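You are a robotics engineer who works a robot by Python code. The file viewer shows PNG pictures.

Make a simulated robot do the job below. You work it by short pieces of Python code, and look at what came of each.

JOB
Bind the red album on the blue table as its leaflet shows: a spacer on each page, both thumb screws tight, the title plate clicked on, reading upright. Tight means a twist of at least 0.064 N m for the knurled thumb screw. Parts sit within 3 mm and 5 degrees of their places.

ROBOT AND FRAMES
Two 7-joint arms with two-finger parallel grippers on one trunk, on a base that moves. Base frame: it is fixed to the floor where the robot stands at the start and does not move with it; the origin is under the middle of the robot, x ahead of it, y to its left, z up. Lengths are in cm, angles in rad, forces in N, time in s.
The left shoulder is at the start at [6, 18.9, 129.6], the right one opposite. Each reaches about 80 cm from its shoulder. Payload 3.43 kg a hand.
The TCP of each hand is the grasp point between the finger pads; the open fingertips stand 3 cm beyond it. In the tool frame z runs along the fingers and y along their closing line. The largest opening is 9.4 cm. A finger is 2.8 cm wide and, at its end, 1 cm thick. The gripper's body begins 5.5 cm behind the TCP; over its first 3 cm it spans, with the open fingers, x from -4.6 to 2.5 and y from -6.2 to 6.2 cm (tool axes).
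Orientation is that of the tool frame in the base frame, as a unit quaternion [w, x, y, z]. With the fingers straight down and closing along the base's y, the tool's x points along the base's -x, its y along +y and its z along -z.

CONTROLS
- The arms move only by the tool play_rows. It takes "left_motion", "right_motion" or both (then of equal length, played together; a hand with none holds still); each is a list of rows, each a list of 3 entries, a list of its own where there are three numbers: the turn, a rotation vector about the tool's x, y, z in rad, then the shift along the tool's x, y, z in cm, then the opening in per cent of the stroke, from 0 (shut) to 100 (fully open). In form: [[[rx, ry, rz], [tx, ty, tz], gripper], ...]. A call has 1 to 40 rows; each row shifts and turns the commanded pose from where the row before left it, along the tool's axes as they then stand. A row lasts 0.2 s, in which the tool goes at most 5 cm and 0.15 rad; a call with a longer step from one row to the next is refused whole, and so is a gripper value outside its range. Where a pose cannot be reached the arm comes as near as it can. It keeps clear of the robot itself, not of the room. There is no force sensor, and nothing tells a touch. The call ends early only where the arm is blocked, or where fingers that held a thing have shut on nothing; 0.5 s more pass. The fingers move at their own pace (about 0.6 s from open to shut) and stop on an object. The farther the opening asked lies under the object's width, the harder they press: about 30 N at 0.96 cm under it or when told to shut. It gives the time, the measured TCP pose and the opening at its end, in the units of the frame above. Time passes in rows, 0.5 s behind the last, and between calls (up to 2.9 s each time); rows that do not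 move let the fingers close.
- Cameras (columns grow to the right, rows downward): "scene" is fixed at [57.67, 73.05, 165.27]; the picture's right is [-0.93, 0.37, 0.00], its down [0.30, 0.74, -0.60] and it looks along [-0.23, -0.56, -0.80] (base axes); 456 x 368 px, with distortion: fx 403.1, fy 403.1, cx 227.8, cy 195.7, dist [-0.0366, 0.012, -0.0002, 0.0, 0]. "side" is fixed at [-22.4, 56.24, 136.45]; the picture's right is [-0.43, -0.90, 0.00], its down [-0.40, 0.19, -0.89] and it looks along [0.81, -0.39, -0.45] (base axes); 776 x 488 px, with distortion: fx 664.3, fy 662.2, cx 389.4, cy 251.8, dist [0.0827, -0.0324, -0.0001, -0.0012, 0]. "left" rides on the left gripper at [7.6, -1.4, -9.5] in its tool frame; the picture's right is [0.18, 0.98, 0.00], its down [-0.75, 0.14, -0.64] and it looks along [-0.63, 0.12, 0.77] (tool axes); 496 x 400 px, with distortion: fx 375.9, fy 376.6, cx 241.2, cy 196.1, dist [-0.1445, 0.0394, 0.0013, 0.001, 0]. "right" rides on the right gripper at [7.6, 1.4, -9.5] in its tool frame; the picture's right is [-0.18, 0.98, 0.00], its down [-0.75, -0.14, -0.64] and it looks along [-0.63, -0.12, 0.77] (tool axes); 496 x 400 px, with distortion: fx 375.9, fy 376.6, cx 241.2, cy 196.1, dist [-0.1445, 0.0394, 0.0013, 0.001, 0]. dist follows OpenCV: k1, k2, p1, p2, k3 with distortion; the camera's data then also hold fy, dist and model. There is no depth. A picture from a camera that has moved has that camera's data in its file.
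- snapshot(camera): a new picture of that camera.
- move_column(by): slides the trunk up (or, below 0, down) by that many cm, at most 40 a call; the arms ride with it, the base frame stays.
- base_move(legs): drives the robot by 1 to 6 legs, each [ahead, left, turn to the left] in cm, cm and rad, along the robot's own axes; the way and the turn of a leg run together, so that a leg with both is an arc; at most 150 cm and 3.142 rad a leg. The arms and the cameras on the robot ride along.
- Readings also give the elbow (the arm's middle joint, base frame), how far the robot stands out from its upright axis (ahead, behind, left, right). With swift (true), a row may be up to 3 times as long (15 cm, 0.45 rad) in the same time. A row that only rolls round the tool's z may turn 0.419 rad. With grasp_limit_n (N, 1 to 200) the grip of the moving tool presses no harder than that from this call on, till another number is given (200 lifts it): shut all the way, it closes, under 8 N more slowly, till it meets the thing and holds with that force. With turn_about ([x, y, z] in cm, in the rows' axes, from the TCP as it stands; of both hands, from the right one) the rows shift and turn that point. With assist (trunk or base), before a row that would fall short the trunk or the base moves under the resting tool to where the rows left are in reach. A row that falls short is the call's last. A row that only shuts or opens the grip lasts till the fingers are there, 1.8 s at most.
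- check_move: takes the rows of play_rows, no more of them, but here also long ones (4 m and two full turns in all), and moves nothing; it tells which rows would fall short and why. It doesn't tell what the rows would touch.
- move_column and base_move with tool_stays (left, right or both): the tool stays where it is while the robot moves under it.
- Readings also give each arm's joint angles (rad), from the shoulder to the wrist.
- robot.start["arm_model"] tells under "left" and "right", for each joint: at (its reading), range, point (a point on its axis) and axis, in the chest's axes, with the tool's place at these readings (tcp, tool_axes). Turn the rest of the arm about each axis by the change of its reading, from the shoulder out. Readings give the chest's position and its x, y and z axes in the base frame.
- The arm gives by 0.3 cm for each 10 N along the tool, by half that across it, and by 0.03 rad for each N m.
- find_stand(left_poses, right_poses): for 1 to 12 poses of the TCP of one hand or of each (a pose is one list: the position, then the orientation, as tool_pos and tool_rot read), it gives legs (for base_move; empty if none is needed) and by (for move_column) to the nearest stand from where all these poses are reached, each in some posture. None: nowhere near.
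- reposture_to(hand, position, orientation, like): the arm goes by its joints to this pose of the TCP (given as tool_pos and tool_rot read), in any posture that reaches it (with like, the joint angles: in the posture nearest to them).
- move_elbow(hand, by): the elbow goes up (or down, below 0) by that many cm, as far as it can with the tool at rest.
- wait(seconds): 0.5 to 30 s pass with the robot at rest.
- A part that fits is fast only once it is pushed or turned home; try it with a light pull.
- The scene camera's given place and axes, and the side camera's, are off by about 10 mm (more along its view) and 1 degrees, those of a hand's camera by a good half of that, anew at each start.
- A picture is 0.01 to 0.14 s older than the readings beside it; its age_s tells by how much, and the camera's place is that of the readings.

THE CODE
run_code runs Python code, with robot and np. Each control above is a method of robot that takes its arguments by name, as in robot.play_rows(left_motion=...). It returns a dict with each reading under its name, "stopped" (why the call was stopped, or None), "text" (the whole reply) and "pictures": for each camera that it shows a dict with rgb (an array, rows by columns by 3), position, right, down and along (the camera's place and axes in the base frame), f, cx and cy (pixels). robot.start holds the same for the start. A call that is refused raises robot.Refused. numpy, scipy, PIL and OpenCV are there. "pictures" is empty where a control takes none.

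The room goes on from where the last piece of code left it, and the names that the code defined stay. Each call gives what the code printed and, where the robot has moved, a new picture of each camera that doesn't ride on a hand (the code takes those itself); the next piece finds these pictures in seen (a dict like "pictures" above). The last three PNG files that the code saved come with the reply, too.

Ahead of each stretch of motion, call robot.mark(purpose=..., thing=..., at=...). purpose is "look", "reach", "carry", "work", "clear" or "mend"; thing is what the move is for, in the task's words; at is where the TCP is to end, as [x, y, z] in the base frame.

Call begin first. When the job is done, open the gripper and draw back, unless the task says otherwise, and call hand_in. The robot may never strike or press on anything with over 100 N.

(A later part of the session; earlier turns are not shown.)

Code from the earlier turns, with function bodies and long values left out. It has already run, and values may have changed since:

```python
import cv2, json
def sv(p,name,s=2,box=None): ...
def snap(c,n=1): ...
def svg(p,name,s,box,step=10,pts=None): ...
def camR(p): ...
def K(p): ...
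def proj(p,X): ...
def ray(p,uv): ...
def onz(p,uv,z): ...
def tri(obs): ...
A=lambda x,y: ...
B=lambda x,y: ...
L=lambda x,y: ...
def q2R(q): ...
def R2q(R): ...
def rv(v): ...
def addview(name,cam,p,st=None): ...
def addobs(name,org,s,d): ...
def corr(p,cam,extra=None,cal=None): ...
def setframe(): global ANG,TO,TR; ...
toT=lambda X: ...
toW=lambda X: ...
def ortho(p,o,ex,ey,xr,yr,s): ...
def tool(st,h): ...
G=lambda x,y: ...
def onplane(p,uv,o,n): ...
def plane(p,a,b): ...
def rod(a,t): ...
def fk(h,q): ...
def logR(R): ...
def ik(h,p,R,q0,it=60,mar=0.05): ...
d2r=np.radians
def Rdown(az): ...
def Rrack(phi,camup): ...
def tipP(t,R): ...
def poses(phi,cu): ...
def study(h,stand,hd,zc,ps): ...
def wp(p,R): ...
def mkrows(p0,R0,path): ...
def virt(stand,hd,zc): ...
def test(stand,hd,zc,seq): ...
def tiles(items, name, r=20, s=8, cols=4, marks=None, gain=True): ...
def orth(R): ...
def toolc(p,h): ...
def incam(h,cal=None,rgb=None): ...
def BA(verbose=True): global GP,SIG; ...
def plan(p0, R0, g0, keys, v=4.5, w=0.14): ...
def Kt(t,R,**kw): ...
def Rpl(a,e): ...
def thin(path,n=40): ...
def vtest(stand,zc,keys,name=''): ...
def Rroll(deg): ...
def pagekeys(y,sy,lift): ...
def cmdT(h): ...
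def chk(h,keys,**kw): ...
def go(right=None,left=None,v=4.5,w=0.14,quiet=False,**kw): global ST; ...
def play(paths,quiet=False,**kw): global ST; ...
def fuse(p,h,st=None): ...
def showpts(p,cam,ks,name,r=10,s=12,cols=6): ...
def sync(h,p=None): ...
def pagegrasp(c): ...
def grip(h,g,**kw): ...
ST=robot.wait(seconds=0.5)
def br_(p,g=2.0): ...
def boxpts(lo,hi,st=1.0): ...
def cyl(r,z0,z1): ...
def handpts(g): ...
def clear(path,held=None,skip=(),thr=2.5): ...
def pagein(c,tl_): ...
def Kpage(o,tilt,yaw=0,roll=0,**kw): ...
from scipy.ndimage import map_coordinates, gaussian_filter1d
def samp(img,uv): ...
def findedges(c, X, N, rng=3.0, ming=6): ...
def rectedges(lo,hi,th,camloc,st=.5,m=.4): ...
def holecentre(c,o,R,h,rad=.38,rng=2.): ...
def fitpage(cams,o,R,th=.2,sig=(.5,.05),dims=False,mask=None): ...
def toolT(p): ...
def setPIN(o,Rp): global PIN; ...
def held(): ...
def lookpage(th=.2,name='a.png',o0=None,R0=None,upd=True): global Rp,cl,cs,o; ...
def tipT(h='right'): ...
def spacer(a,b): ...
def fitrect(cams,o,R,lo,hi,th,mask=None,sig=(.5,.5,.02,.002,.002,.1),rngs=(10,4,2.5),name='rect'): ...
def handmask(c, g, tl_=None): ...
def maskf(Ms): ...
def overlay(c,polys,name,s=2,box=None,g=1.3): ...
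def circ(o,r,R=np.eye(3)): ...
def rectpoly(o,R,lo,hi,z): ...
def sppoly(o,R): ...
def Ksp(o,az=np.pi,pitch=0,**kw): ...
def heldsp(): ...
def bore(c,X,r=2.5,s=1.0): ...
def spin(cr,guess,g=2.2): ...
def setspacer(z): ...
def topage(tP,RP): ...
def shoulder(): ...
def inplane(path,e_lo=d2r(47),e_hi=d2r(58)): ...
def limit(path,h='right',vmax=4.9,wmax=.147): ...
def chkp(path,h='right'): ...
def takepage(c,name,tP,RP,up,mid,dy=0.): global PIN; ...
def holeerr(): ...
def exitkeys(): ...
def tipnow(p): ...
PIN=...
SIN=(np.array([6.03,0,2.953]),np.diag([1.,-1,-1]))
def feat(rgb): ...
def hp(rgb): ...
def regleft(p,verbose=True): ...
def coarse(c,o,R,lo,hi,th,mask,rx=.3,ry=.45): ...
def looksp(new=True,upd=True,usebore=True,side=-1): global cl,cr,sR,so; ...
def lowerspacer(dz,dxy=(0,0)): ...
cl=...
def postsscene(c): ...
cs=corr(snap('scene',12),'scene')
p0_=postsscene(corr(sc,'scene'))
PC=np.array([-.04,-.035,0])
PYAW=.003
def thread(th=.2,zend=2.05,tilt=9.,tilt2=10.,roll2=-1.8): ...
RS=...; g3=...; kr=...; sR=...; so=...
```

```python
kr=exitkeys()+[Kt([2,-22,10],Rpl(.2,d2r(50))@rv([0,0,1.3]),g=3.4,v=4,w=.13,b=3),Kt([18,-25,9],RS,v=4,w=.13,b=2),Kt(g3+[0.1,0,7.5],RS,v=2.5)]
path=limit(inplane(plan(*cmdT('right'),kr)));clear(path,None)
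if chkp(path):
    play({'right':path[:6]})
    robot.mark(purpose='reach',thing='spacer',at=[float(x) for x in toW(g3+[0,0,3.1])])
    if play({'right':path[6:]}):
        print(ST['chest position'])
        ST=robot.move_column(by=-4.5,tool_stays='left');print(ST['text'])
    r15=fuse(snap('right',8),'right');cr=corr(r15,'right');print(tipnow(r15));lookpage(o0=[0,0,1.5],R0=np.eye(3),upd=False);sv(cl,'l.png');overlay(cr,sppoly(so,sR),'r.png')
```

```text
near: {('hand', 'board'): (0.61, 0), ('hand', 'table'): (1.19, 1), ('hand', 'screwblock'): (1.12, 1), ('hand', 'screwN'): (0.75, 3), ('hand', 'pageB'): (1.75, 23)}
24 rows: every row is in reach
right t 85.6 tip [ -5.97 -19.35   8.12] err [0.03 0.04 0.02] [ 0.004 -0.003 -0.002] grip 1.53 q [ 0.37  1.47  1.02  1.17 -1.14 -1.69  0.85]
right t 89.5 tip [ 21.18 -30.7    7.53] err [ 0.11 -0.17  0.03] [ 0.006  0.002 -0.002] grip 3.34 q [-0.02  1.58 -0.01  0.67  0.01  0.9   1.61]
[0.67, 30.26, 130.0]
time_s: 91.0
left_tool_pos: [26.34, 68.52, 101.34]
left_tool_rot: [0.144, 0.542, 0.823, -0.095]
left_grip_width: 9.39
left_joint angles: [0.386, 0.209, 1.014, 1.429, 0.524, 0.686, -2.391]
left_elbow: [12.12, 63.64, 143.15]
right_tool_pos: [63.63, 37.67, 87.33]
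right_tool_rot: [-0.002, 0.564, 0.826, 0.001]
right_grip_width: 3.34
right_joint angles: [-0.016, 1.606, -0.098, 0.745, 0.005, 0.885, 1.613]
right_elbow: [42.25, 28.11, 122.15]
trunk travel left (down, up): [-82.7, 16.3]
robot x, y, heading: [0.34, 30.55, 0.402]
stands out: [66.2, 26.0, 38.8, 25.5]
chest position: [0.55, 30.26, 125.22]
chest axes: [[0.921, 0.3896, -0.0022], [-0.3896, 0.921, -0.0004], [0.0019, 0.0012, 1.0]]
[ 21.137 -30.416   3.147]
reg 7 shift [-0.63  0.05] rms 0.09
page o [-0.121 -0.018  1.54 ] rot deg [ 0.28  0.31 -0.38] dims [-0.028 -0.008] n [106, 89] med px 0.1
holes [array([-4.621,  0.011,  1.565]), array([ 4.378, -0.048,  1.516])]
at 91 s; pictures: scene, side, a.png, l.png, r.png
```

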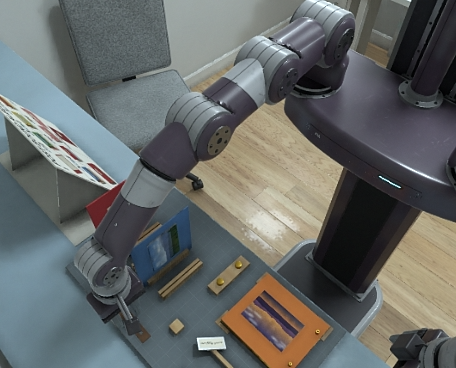

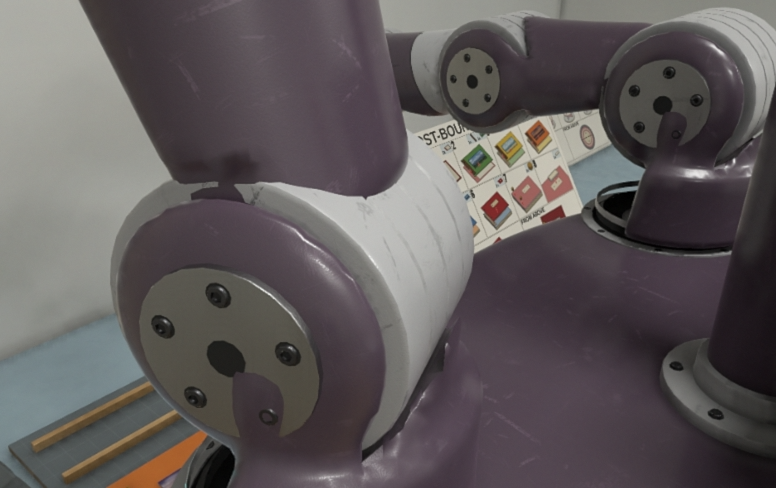

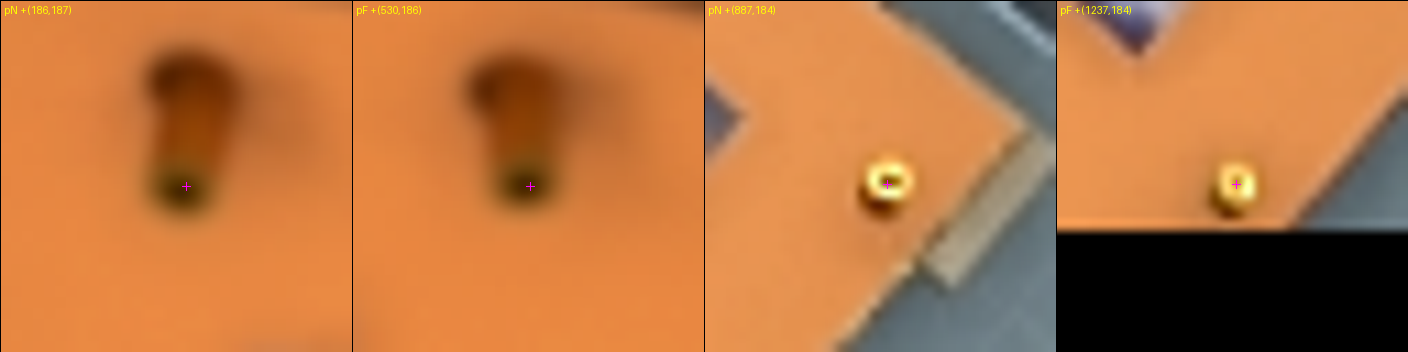

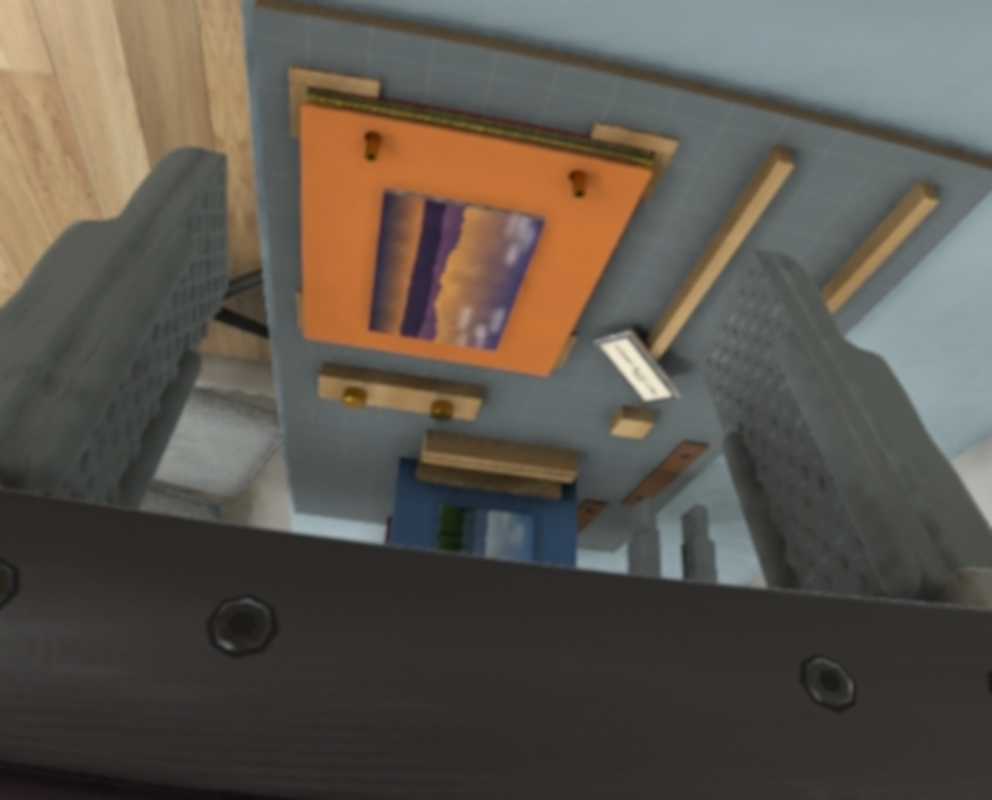

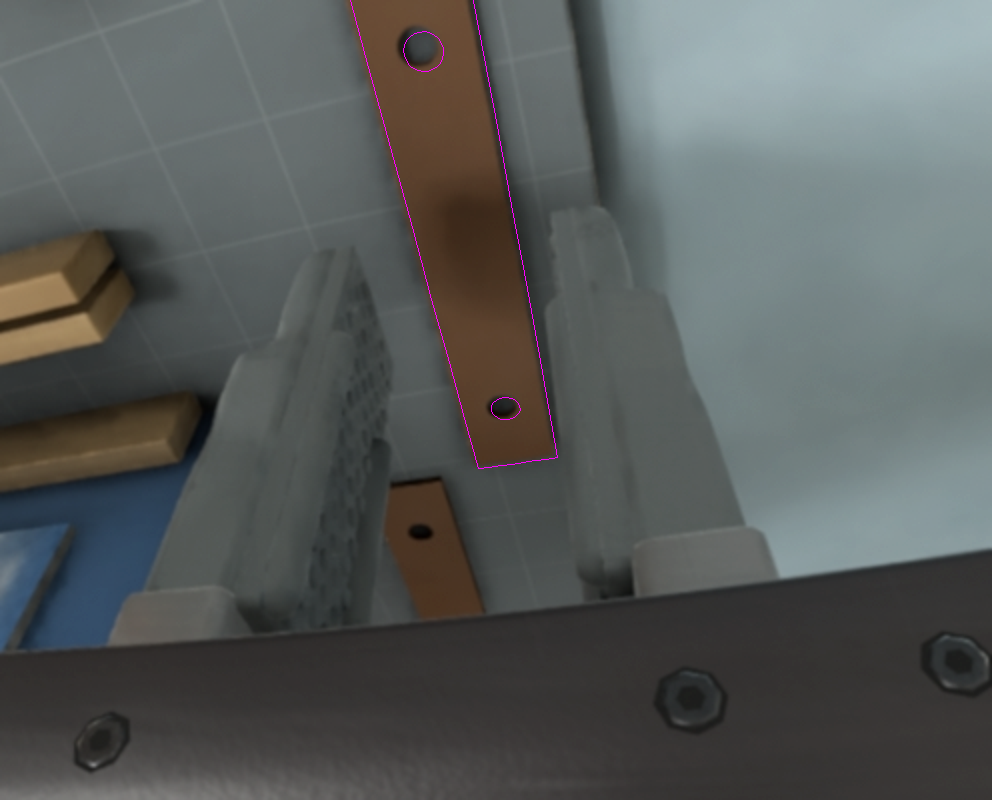

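```python
def seespacer(so,sR,g=3.3):
    global cr
    cr=corr(fuse(snap('right',8),'right'),'right')
    o2,R2=fitrect([cr],so,sR,[-6.5,-1.1],[6.5,1.1],.3,maskf({id(cr):handmask(cr,g)}),sig=(.3,.3,.01,.002,.002,.02),rngs=(6,3,2.5))
    H=[o2+R2@holecentre(cr,o2,R2,[s*4.5,0,.15],rng=3.5)[0] for s in(1,-1)];C=toT(cr['position']);k=9/np.linalg.norm(H[0]-H[1]);H=[C+(h-C)*k for h in H]
    c=(H[0]+H[1])/2;d=H[0]-H[1];print('top centre',c,'az',np.degrees(np.arctan2(d[1],d[0])),'tip',tipnow(cr),'tips under top',c[2]-tipnow(cr)[2])
    overlay(cr,sppoly(c-[0,0,.15],rv([0,0,np.arctan2(d[1],d[0])])),'r.png')
    return c,np.arctan2(d[1],d[0])
c,az=seespacer(so,sR);sync('right',cr);RS=Rdown(az);g3=c*[1,1,0]+.7*RS[:,0];zt=(c[2]+.32)/2-.26
kr=[Kt(g3+[0,0,1],RS,v=1.5,b=1),Kt(g3+[0,0,zt],RS,v=.6)]
if chk('right',kr): go(right=kr);c,az=seespacer(so,sR)
```

```text
rect [ 20.896 -31.112   0.15 ] rot deg [-0.02  0.02 88.41] dims [-0.001 -0.019] n [95] med px 0.1
top centre [ 20.918 -31.055   0.362] az 88.42957775674311 tip [ 21.137 -30.416   3.147] tips under top -2.784876263393384
5 rows: every row is in reach
right t 92.2 tip [ 20.99 -30.39  -0.09] err [ 0.05 -0.04 -0.17] [ 0.002  0.001 -0.   ] grip 3.32 q [-0.02  1.74 -0.13  0.6   0.    0.92  1.61]
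rect [ 21.    -30.983   0.15 ] rot deg [-0.02  0.02 88.4 ] dims [-0.002 -0.034] n [92] med px 0.1
top centre [ 20.987 -31.129   0.201] az 88.39198039862609 tip [ 21.071 -30.404  -0.069] tips under top 0.26945143691558515
at 92 s; pictures: scene, side, r.png
```

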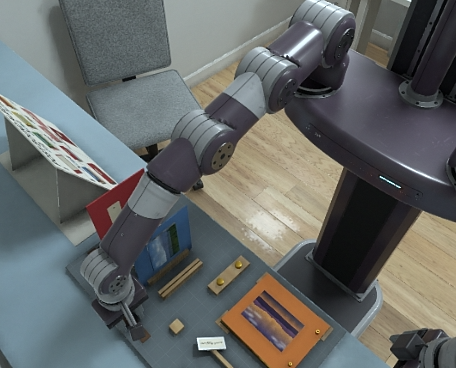

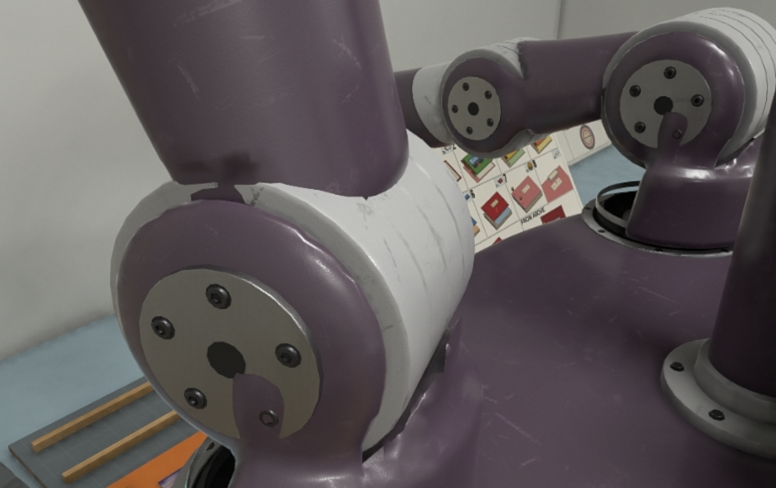

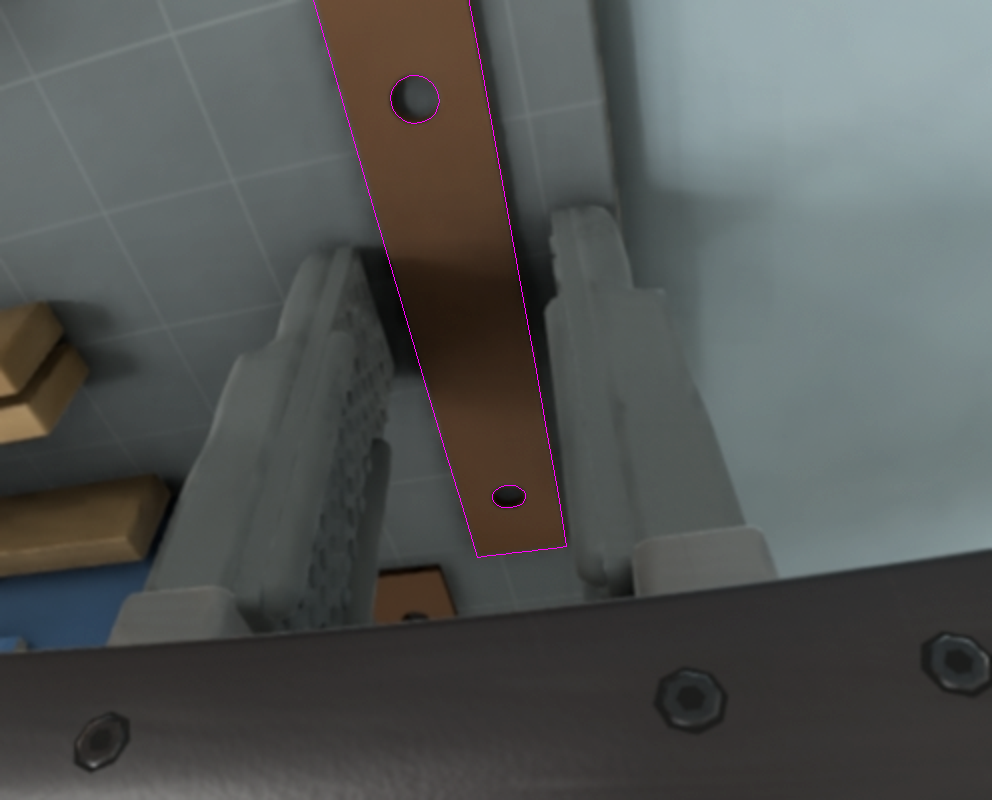

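```python
def coarse(c,o,R,lo,hi,th,mask,rx=.3,ry=.4):
    X,N=rectedges(lo,hi,th,R.T@(toT(c['position'])-o),st=.25,m=.25);k=mask(c,X@R.T+o);X,N=X[k]@R.T,N[k,0]@R.T
    img=c['rgb'].astype(np.float32);best=(-1e9,None)
    def S(Y):
        uv=proj(c,toW(Y)).astype(np.float32);return cv2.remap(img,uv[None,:,0],uv[None,:,1],cv2.INTER_LINEAR)[0]
    ref=S(X+o-.75*N)
    for dx in np.arange(-rx,rx+.01,.05):
        for dy in np.arange(-ry,ry+.01,.05):
            Y=X+o+[dx,dy,0];s=(np.minimum(60,np.linalg.norm(S(Y+.12*N)-ref,axis=1))-np.minimum(60,np.linalg.norm(S(Y-.15*N)-ref,axis=1))).sum()
            if s>best[0]:best=(s,o+[dx,dy,0])
    return best[1]
def carryspacer(c,mid,zfin):
    global SIN,PIN,cr
    p,R=toolT(cr);gs=(R.T@(c-[0,0,.15]-p)*[1,0,1],np.diag([1.,-1,-1]));print(gs[0])
    grip('right',1.0)
    if not 1.9<ST['right_grip_width']<2.3: return False
    SIN=gs;PIN=SIN;t,R=tipT()
    kr=[Kt(t+[0,0,1.2],R,v=1.2,b=1)]+mid(t,R)+[Ksp(PC+[0,0,5],az=np.pi+PYAW,v=4.2,w=.13),Ksp(PC+[0,0,3.35],az=np.pi+PYAW,v=.8)]
    path=plan(*cmdT('right'),kr);clear(path,heldsp(),thr=2.,skip=['board','table'])
    if chkp(path):
        robot.mark(purpose='carry',thing='spacer',at=[float(x) for x in toW(Ksp(PC+[0,0,zfin])['p'])])
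        return play({'right':path})
if carryspacer(c,lambda t,R:[Kt(t+[0,3,4],R,v=3),Kt([18,-21,6],R,v=4.2)],1.8): looksp(True,True,True,-1)
```

```text
[-0.727 -0.     2.879]
right t 92.9 tip [ 20.98 -30.41  -0.09] err [ 0.04 -0.06 -0.17] [ 0.002  0.001 -0.   ] grip 2.1 q [-0.02  1.74 -0.13  0.6   0.    0.92  1.61]
near: {('hand', 'pageB'): (1.74, 0), ('held', 'postN'): (0.55, 19), ('held', 'postF'): (0.55, 19)}
20 rows: every row is in reach
right t 97.3 tip [-0.87 -0.19  3.14] err [-0.11 -0.16 -0.09] [ 0.002 -0.002  0.002] grip 2.1 q [-0.76  1.17  0.21  1.33 -0.    0.42  0.75]
reg 4 shift [-0.59  0.59] rms 0.11
by reading [-0.119 -0.091  3.267] [ 0.08 -0.18  0.26]
rect [-0.095 -0.244  3.267] rot deg [   0.3     0.13 -179.84] dims [-0.027 -0.025] n [73] med px 0.11
left holes [array([ 4.47 , -0.094,  0.1  ]), array([-4.493,  0.059,  0.1  ])]
bore says shift [-0.015  0.122 -0.   ]
bore says shift [-0.019  0.199 -0.   ]
holes [array([-4.592,  0.079,  3.559]), array([4.407, 0.104, 3.589])] (from posts centre)
at 97 s; pictures: scene, side, r.png, l.png
```

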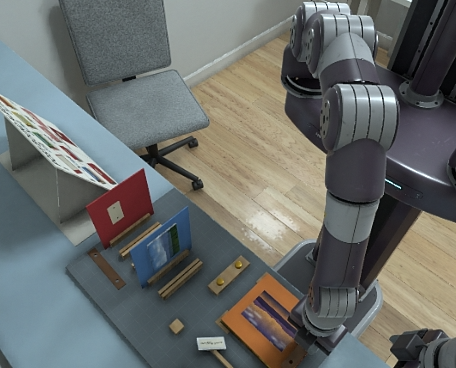

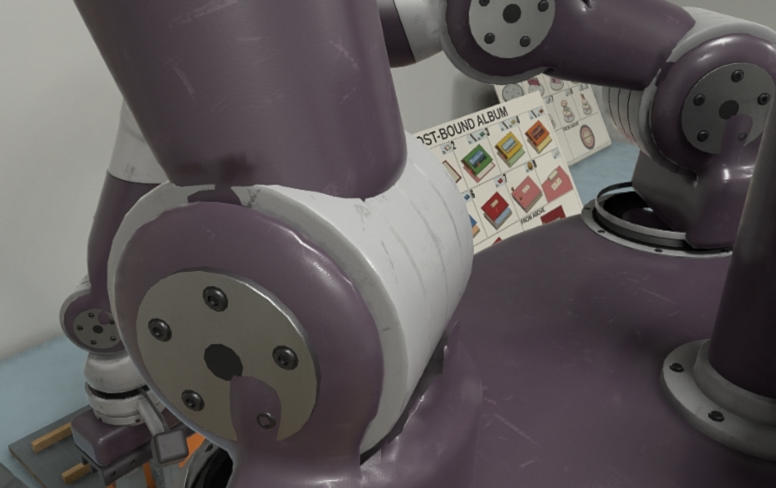

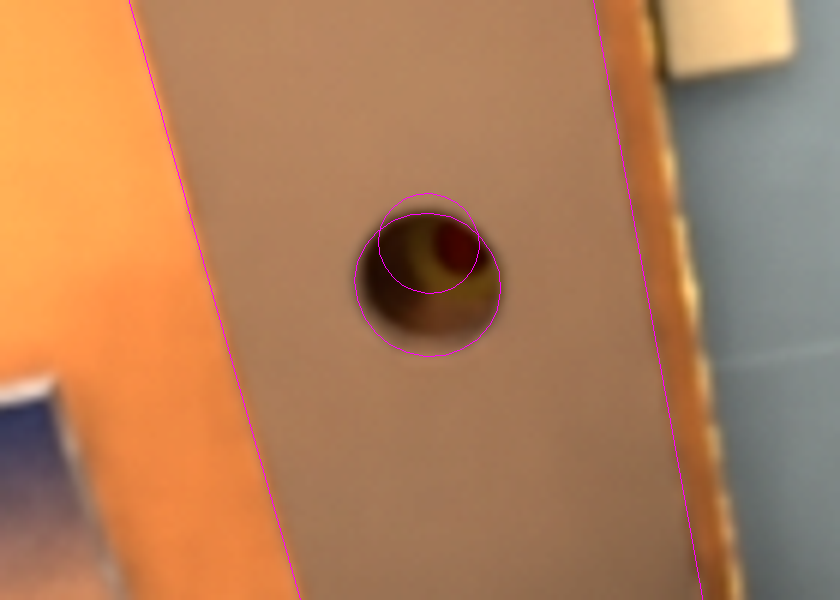

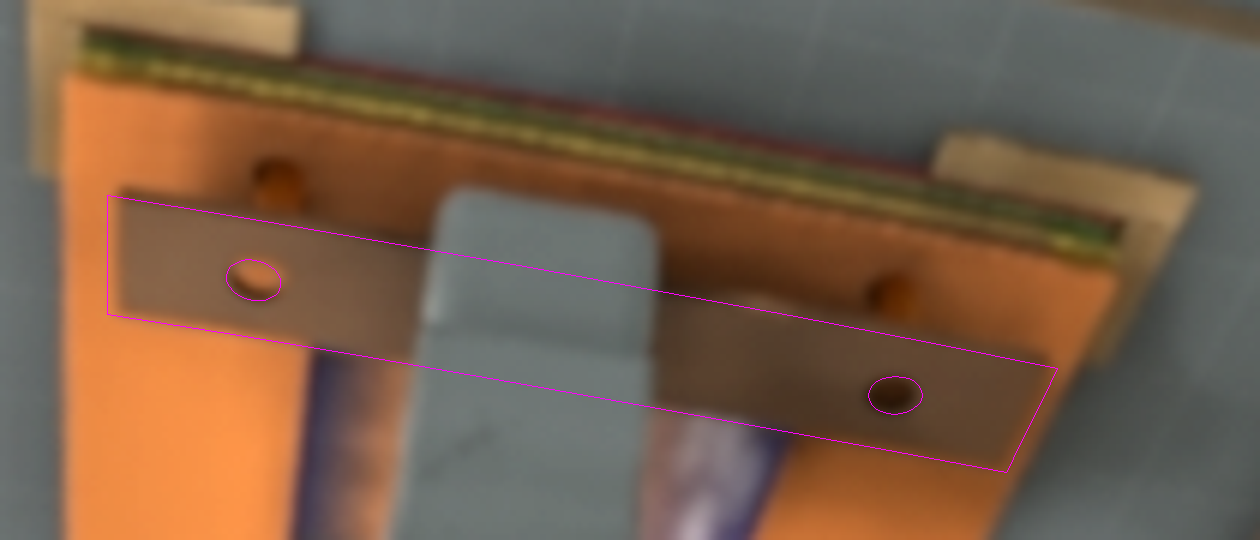

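```python
def bore(c,X,r=2.5,s=1.0):
    u=proj(c,toW(X))[0];g=c['rgb'][...,1].astype(np.float32);xs=np.arange(-r,r+.01,.1);U,W=np.meshgrid(xs,xs)
    if s>2:
        def ring(rad):
            d=proj(c,toW(circ(np.array(X),rad)))[:-1]-u;return np.stack([map_coordinates(g,[u[1]+W+b,u[0]+U+a],order=1) for a,b in d])
        v=np.minimum(ring(.11),40).mean(0)+.5*np.minimum(ring(.05),40).mean(0)-.7*np.minimum(ring(.21),40).mean(0)
    else: v=map_coordinates(cv2.GaussianBlur(g,(0,0),s),[u[1]+W,u[0]+U],order=3)
    v[U**2+W**2>r*r]=999;i=np.unravel_index(v.argmin(),v.shape)
    uv=u+[U[i],W[i]];return toT(onz(c,uv,TO[2]+X[2])[0]),uv
looksp(True,False,True,-1)
t,R=tipT();go(right=[Kt(t+[0.01,.07,-.34],R,v=.4)]);looksp(True,True,True,-1)
```

```text
reg 4 shift [-0.57  0.61] rms 0.1
by reading [-0.119 -0.091  3.267] [ 0.08 -0.18  0.26]
rect [-0.095 -0.247  3.267] rot deg [   0.31    0.13 -179.88] dims [-0.026 -0.028] n [74] med px 0.12
left holes [array([ 4.472, -0.094,  0.1  ]), array([-4.49 ,  0.051,  0.1  ])]
bore says shift [-0.033  0.041 -0.   ]
bore says shift [-0.038  0.015 -0.   ]
holes [array([-4.581, -0.105,  3.37 ]), array([ 4.419, -0.086,  3.402])] (from posts centre)
right t 98.1 tip [-0.76  0.03  2.69] err [-0.01 -0.02 -0.2 ] [ 0.004 -0.003  0.   ] grip 2.1 q [-0.76  1.18  0.21  1.32 -0.    0.42  0.75]
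reg 4 shift [-0.49  0.59] rms 0.11
by reading [-0.025  0.084  2.853] [ 0.19 -0.17  0.14]
rect [-0.044 -0.199  2.853] rot deg [ -0.31  -0.3  179.96] dims [-0.021 -0.032] n [66] med px 0.13
left holes [array([4.515, 0.076, 0.1  ]), array([-4.473,  0.032,  0.1  ])]
bore says shift [-0.026 -0.046 -0.   ]
bore says shift [-0.02  -0.018 -0.   ]
holes [array([-4.521, -0.072,  2.93 ]), array([ 4.479, -0.078,  2.961])] (from posts centre)
at 98 s; pictures: scene, side, r.png, l.png
```

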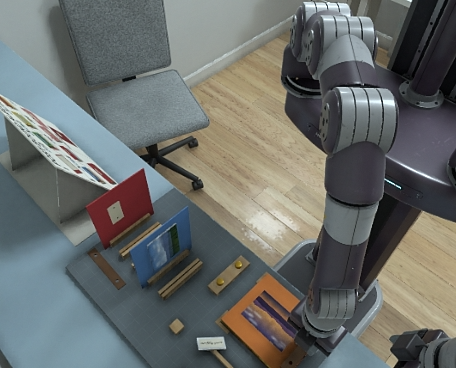

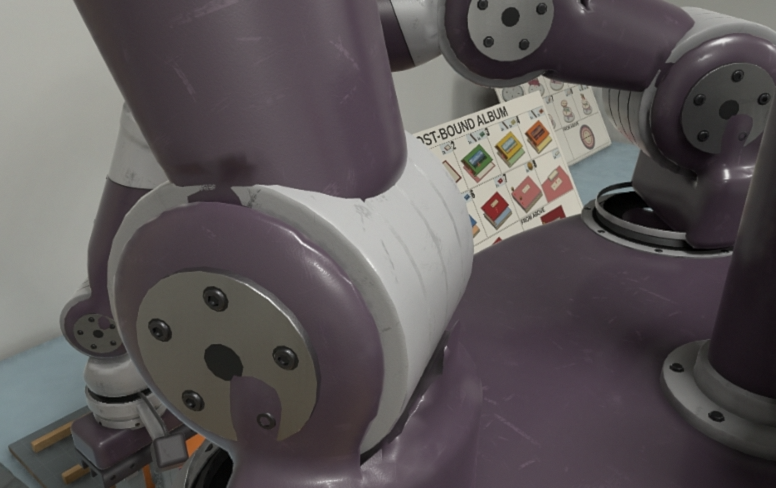

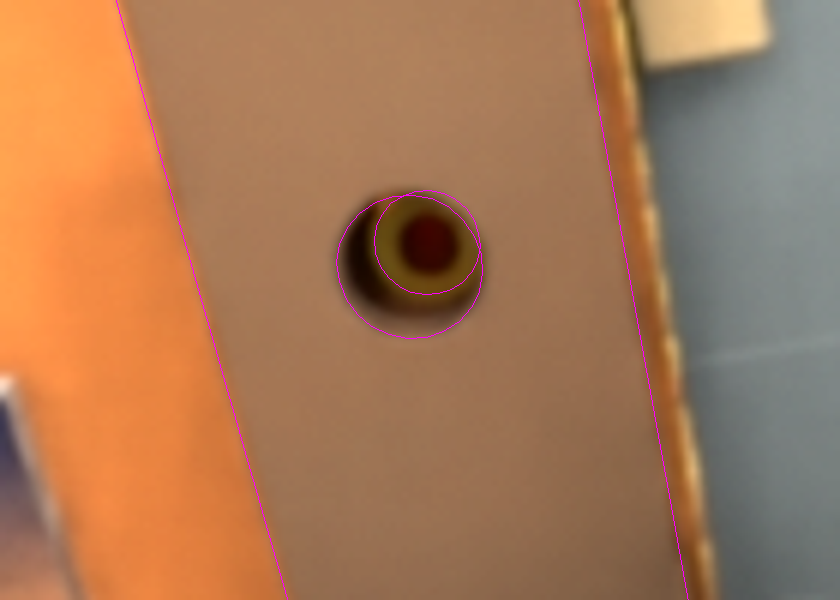

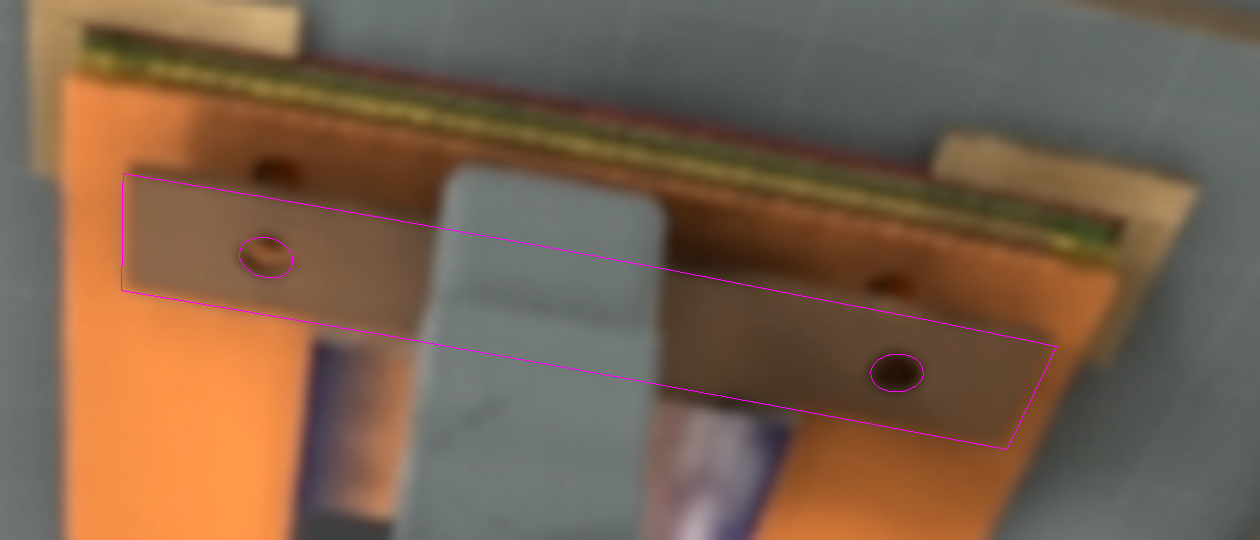

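```python
def nudgesp(z1,z2,k=.9):
    t,R=tipT();d=(PC-so)*k;yaw=PYAW-logR(sR@rv([0,0,np.pi]))[2];R2=rv([0,0,.6*yaw])@R;print(d,yaw)
    return go(right=[Kt(t+[d[0],d[1],z1-so[2]],R2,v=.3,b=.3),Kt(t+[d[0],d[1],z2-so[2]],R2,v=.3)])
nudgesp(2.92,2.42);looksp(True,False,True,-1)
```

```text
[ 0.019  0.068 -2.651] 0.003729146794892706
right t 99.1 tip [-0.79 -0.2   2.21] err [-0.06 -0.3  -0.15] [ 0.002 -0.002 -0.002] grip 2.1 q [-0.76  1.2   0.21  1.31 -0.    0.42  0.75]
reg 4 shift [-0.51  0.56] rms 0.08
by reading [ 0.028 -0.063  2.384] [ 0.1  -0.2   0.12]
rect [-0.016 -0.145  2.384] rot deg [ -0.34  -0.17 179.87] dims [-0.028 -0.05 ] n [77] med px 0.14
left holes [array([4.49, 0.  , 0.1 ]), array([-4.418, -0.065,  0.1  ])]
bore says shift [-0.048 -0.001 -0.   ]
bore says shift [-0.048 -0.001 -0.   ]
holes [array([-4.499, -0.065,  2.404]), array([ 4.501, -0.085,  2.438])] (from posts centre)
at 99 s; pictures: scene, side, r.png, l.png
```

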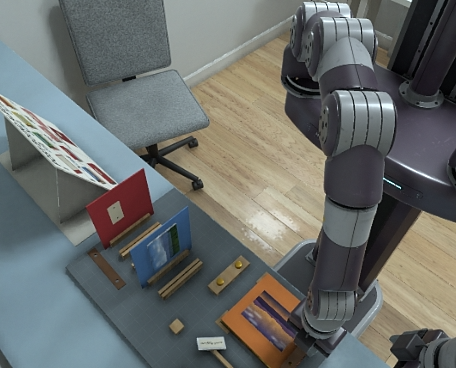

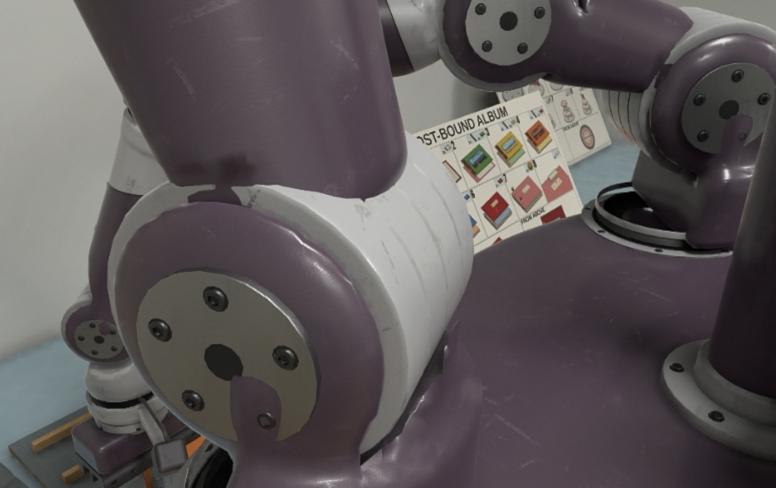

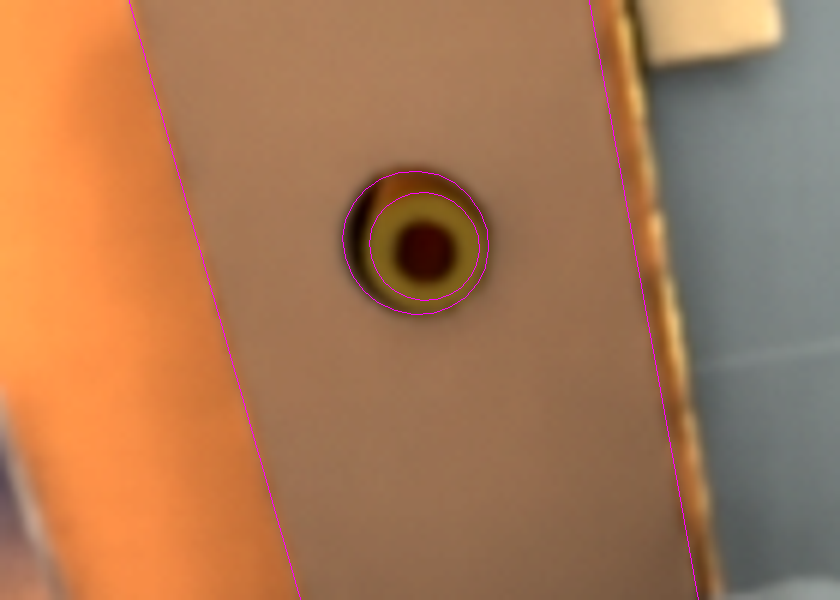

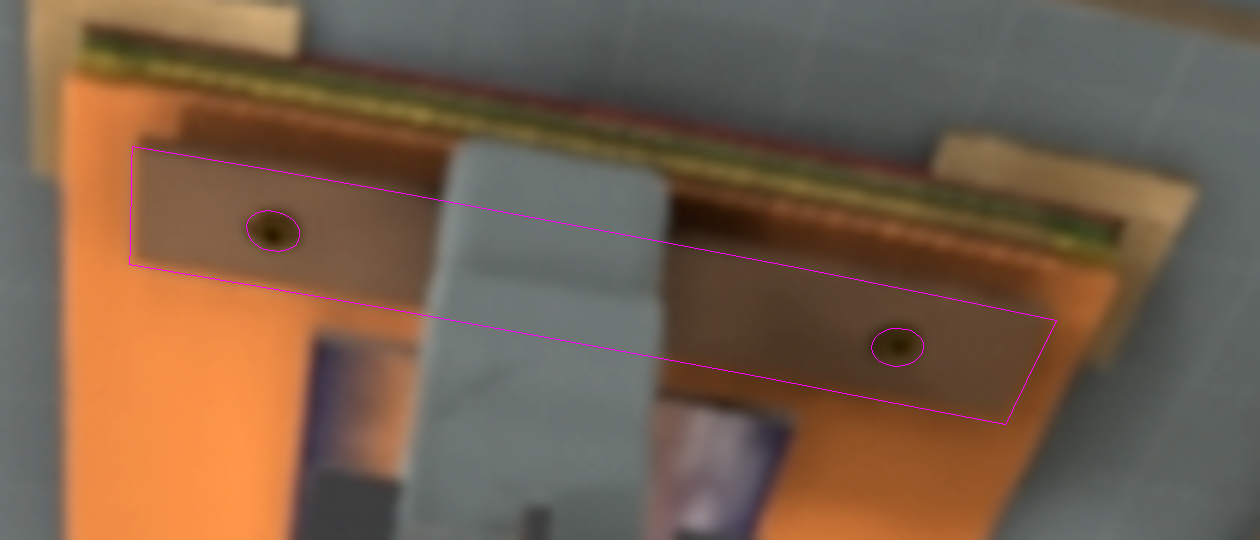

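```python
if lowerspacer(.54,(0.01,.04)):
    tB,RB,upB=pagegrasp('B');sync('right',fuse(snap('right',1),'right'));t,R=tipT()
    kr=[Kt(t+[0,0,3.],R,v=2.5,b=1.5),Kt([-4,-16,19],Rpl(.35,d2r(90)),b=3),Kt([-5,-29,23],Rpl(0,d2r(62)),g=3.0,b=3),Kt(tB+[-4.6,0,4.6],RB,v=3.5),Kt(tB+[-3.7,0,3.7],RB,v=1)]
    path=limit(inplane(plan(*cmdT('right'),kr,w=.12,v=4.2),d2r(50),d2r(64)));clear(path,None)
    fut=plan(*path[-1],[Kt(tB,RB),Kt(tB+[0,0,5],RB),Kt([-2,-26,19],Rroll(45)),Kt([-4.3,-14.4,5],Rroll(81))])
    if chkp(path+fut):
        robot.mark(purpose='reach',thing='blue page',at=[float(x) for x in toW(Kt(tB,RB)['p'])])
        play({'right':path})
        r16=fuse(snap('right',6),'right');print(tipnow(r16));showpts(r16,'right',['Btn','Btf'],'a.png',r=14)
        cl=regleft(fuse(snap('left',8),'left'));sv(cl,'l.png');cs=corr(snap('scene',12),'scene');print(postsscene(cs)-p0_)
        tiles([(c,proj(c,toW(PC+rv([0,0,PYAW])@[s*4.5,0,2.64]))[0],'p') for c in(cl,cs) for s in(-1,1)],'b.png',r=12,s=14)
```

```text
right t 100.3 tip [-0.86  0.01  1.64] err [-0.15 -0.14 -0.18] [ 0.003 -0.005 -0.002] grip 2.1 q [-0.76  1.21  0.21  1.3  -0.    0.41  0.75]
right t 101.1 tip [-0.85  0.02  1.64] err [-0.13 -0.12 -0.18] [-0.    -0.002  0.004] grip 3.1 q [-0.76  1.22  0.21  1.3  -0.    0.42  0.75]
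B [ -0.594 -34.228  17.595] [ 14.651 -34.226  17.592] 1.0116347483372108
near: {('hand', 'board'): (1.9, 0), ('hand', 'postN'): (2.27, 1), ('hand', 'pageB'): (1.85, 16)}
31 rows: every row is in reach
right t 105.0 tip [ -1.22 -34.27  19.45] err [-0.14 -0.    0.04] [ 0.003 -0.004 -0.006] grip 3.1 q [ 0.16  0.21  0.93  2.23 -0.13 -1.02 -0.06]
[ -1.151 -34.294  19.424]
reg 8 shift [-0.1  0.1] rms 0.07
[[-0.055 -0.037  0.   ]
 [-0.034 -0.012  0.   ]]
at 105 s; pictures: scene, side, a.png, l.png, b.png
```

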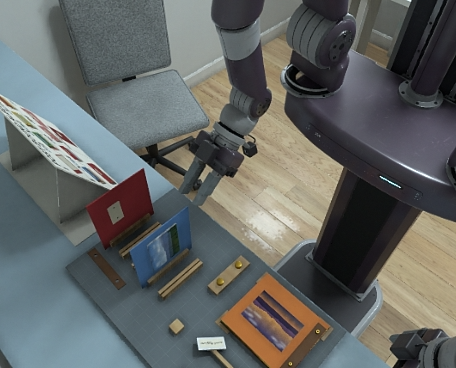

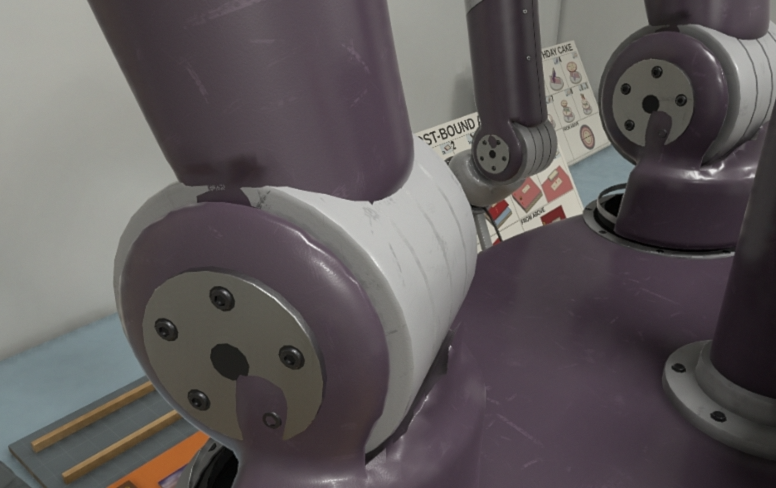

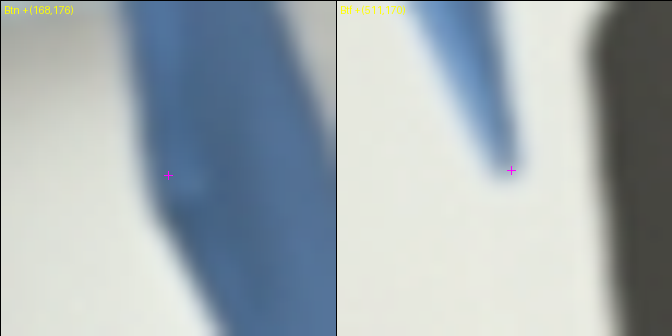

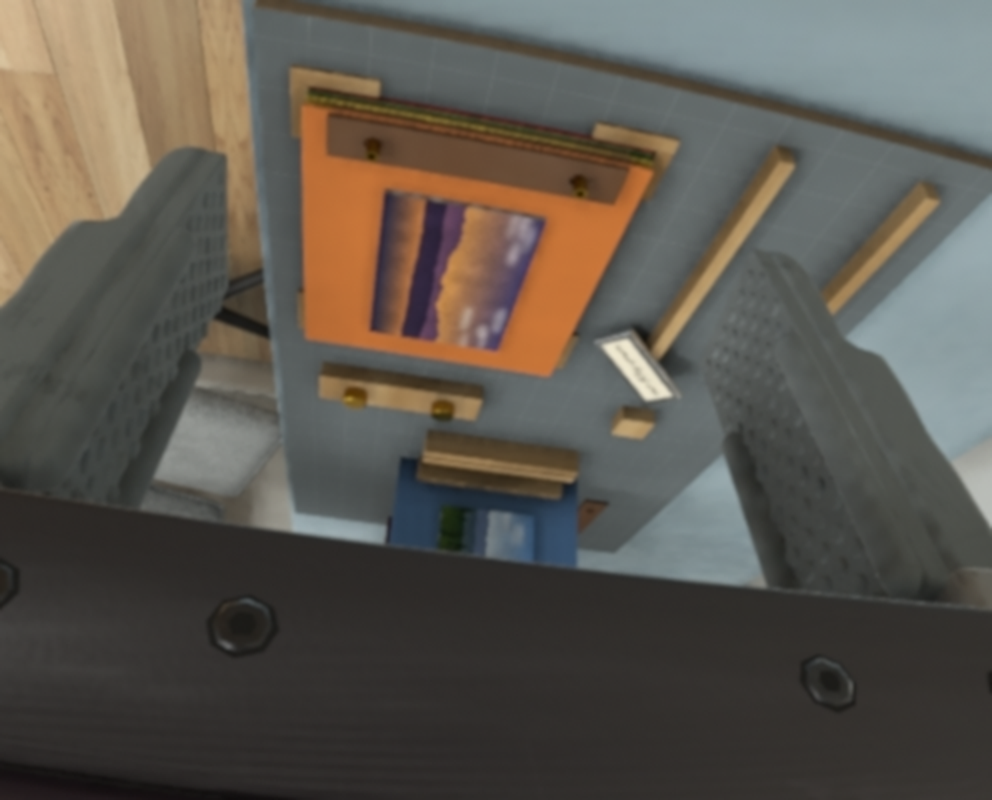

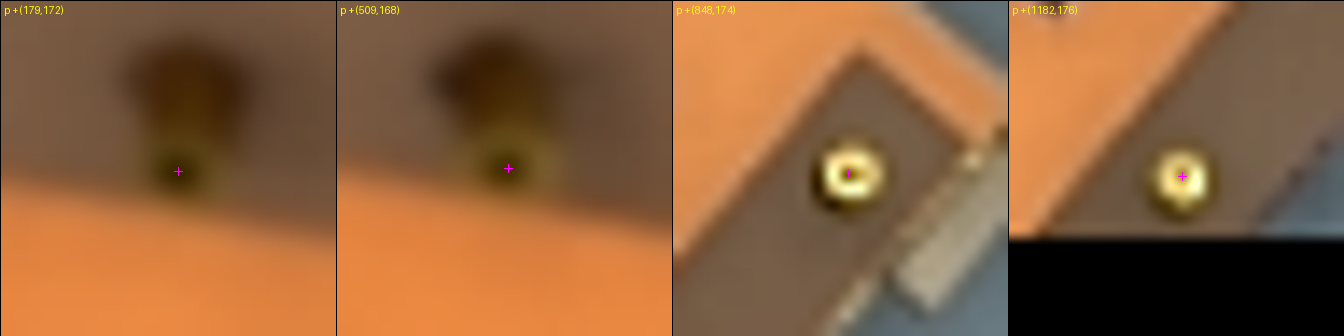

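```python
PC=np.array([-.045,-.03,0])
path,ok=takepage('B','blue page',tB,RB,upB,[Kt([1.5,-33.6,21],Rroll(6),v=3),Kt([-2,-25,19],Rroll(45),v=4,w=.12,b=3)],.02)
kr=[Kt(tB+[0,.02,0]+3.2*upB,RB,v=2,b=1),Kt([1.5,-33.6,21],Rroll(6),v=3),Kt([-2,-25,19],Rroll(45),v=4,w=.12,b=3),Kpage(PC+[0,-.5,7.5],9.,v=4,w=.12),Kpage(PC+[0,0,4.6],8.7,PYAW,v=2),Kpage(PC+[0,0,3.6],8.7,PYAW,v=.6)]
path=plan(*cmdT('right'),kr)
if ok and ST['right_grip_width']>.45:
    robot.mark(purpose='carry',thing='blue page',at=[float(x) for x in toW(Kpage(PC+[0,0,2.35],8.7)['p'])])
    play({'right':path});lookpage()
```

```text
right t 106.2 tip [  2.53 -34.24  15.69] err [-0.09  0.01 -0.02] [ 0.002 -0.004 -0.004] grip 3.1 q [ 0.13  0.38  0.94  2.03 -0.1  -0.99 -0.05]
right t 106.8 tip [  2.49 -34.23  15.7 ] err [-0.12  0.02 -0.  ] [ 0.003 -0.002 -0.004] grip 0.51 q [ 0.13  0.33  0.99  2.   -0.1  -0.97 -0.05]
near: {('held', 'board'): (0.0, 0), ('held', 'railY'): (2.76, 3), ('held', 'screwN'): (2.98, 6), ('held', 'screwF'): (2.92, 6), ('held', 'postN'): (0.9, 17), ('held', 'postF'): (0.9, 17), ('hand', 'screwblock'): (2.25, 17), ('hand', 'board'): (2.31, 17)}
18 rows: every row is in reach
right t 110.8 tip [ -4.48 -14.41   6.06] err [-0.04  0.11  0.11] [ 0.001 -0.001 -0.001] grip 0.51 q [-0.04  1.35  1.06  1.26 -0.78 -1.86  1.12]
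reg 6 shift [-0.43  0.39] rms 0.12
page o [-0.012 -0.144  3.27 ] rot deg [-9.51  3.12  0.04] dims [-0.004 -0.015] n [106, 92] med px 0.09
holes [array([-4.506, -0.127,  3.514]), array([ 4.481, -0.161,  3.026])]
at 111 s; pictures: scene, side, r.png, a.png
```

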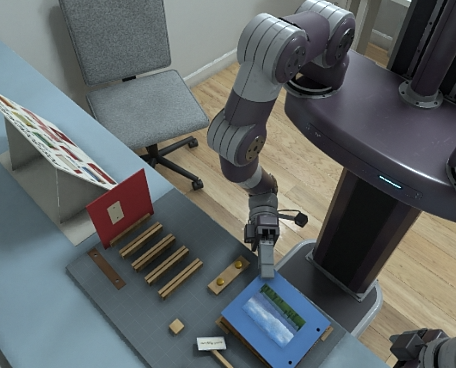

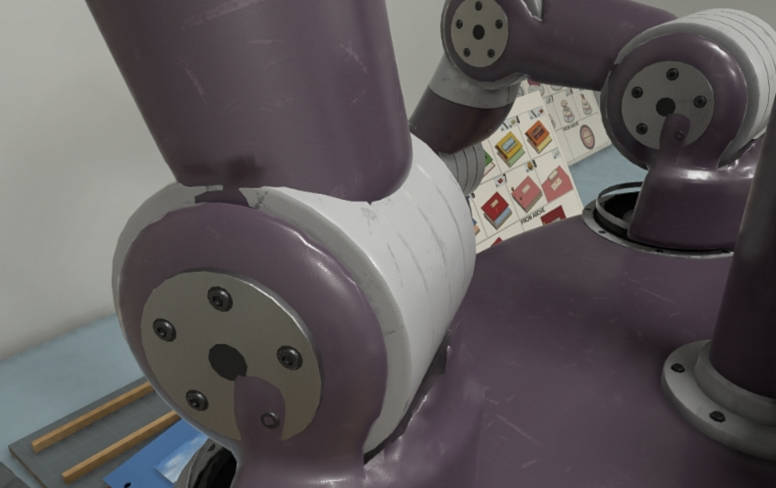

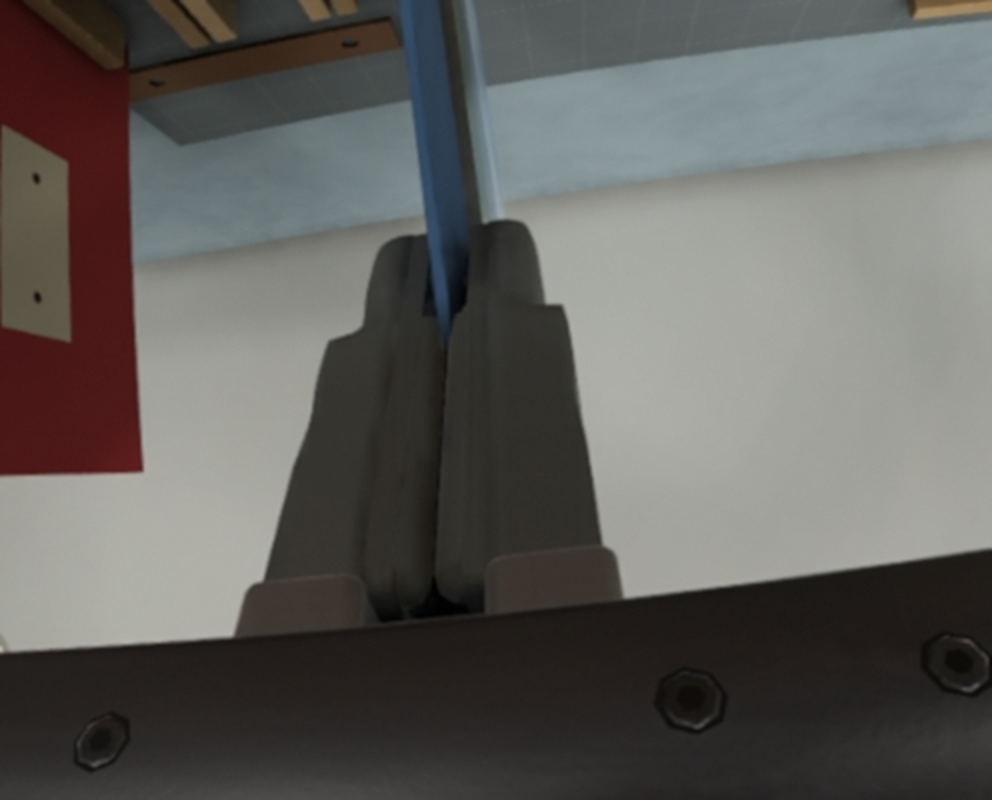

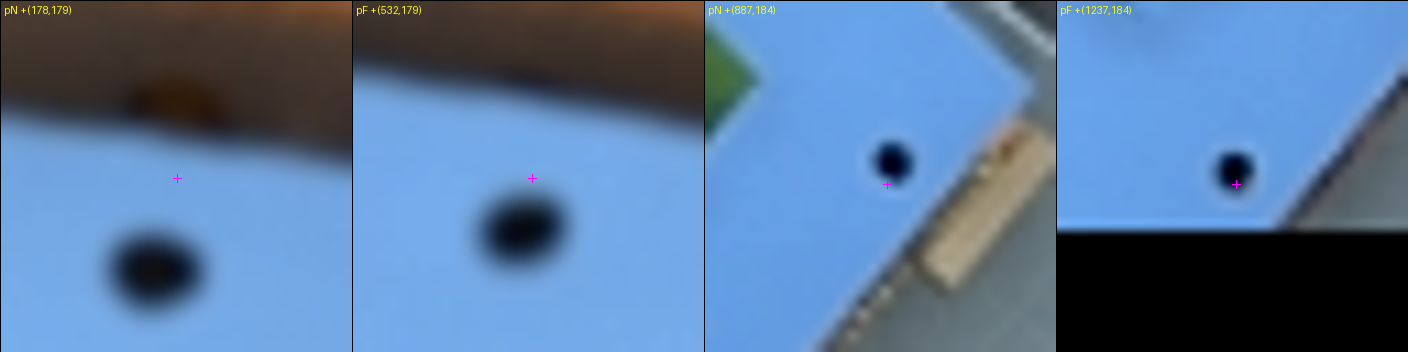

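```python
lookpage()
clear(plan(*cmdT('right'),[Kpage(PC+[0,0,2.25],9.8,PYAW)])[-1:],None,thr=1.5)
go(right=[Kpage(PC+[0,0,3.0],9.5,PYAW,v=.6,w=.02)]);lookpage();print('err',holeerr());sv(snap('right',3),'r.png')
```

```text
reg 6 shift [-0.42  0.39] rms 0.12
page o [-0.012 -0.145  3.269] rot deg [-9.52  3.14  0.03] dims [-0.004 -0.016] n [106, 92] med px 0.09
holes [array([-4.506, -0.126,  3.515]), array([ 4.481, -0.163,  3.023])]
near: {('hand', 'board'): (0.61, 0), ('hand', 'table'): (1.38, 0)}
right t 112.0 tip [ -4.71 -14.39   5.34] err [-0.21  0.07 -0.07] [ 0.     0.006 -0.008] grip 0.51 q [-0.04  1.41  1.05  1.2  -0.78 -1.89  1.09]
reg 6 shift [-0.32  0.29] rms 0.09
page o [-0.056 -0.075  2.926] rot deg [-9.28  0.14 -0.02] dims [-0.013 -0.007] n [106, 94] med px 0.08
holes [array([-4.556, -0.073,  2.937]), array([ 4.444, -0.078,  2.915])]
err 0.06249643742017762
at 112 s; pictures: scene, side, a.png, r.png
```

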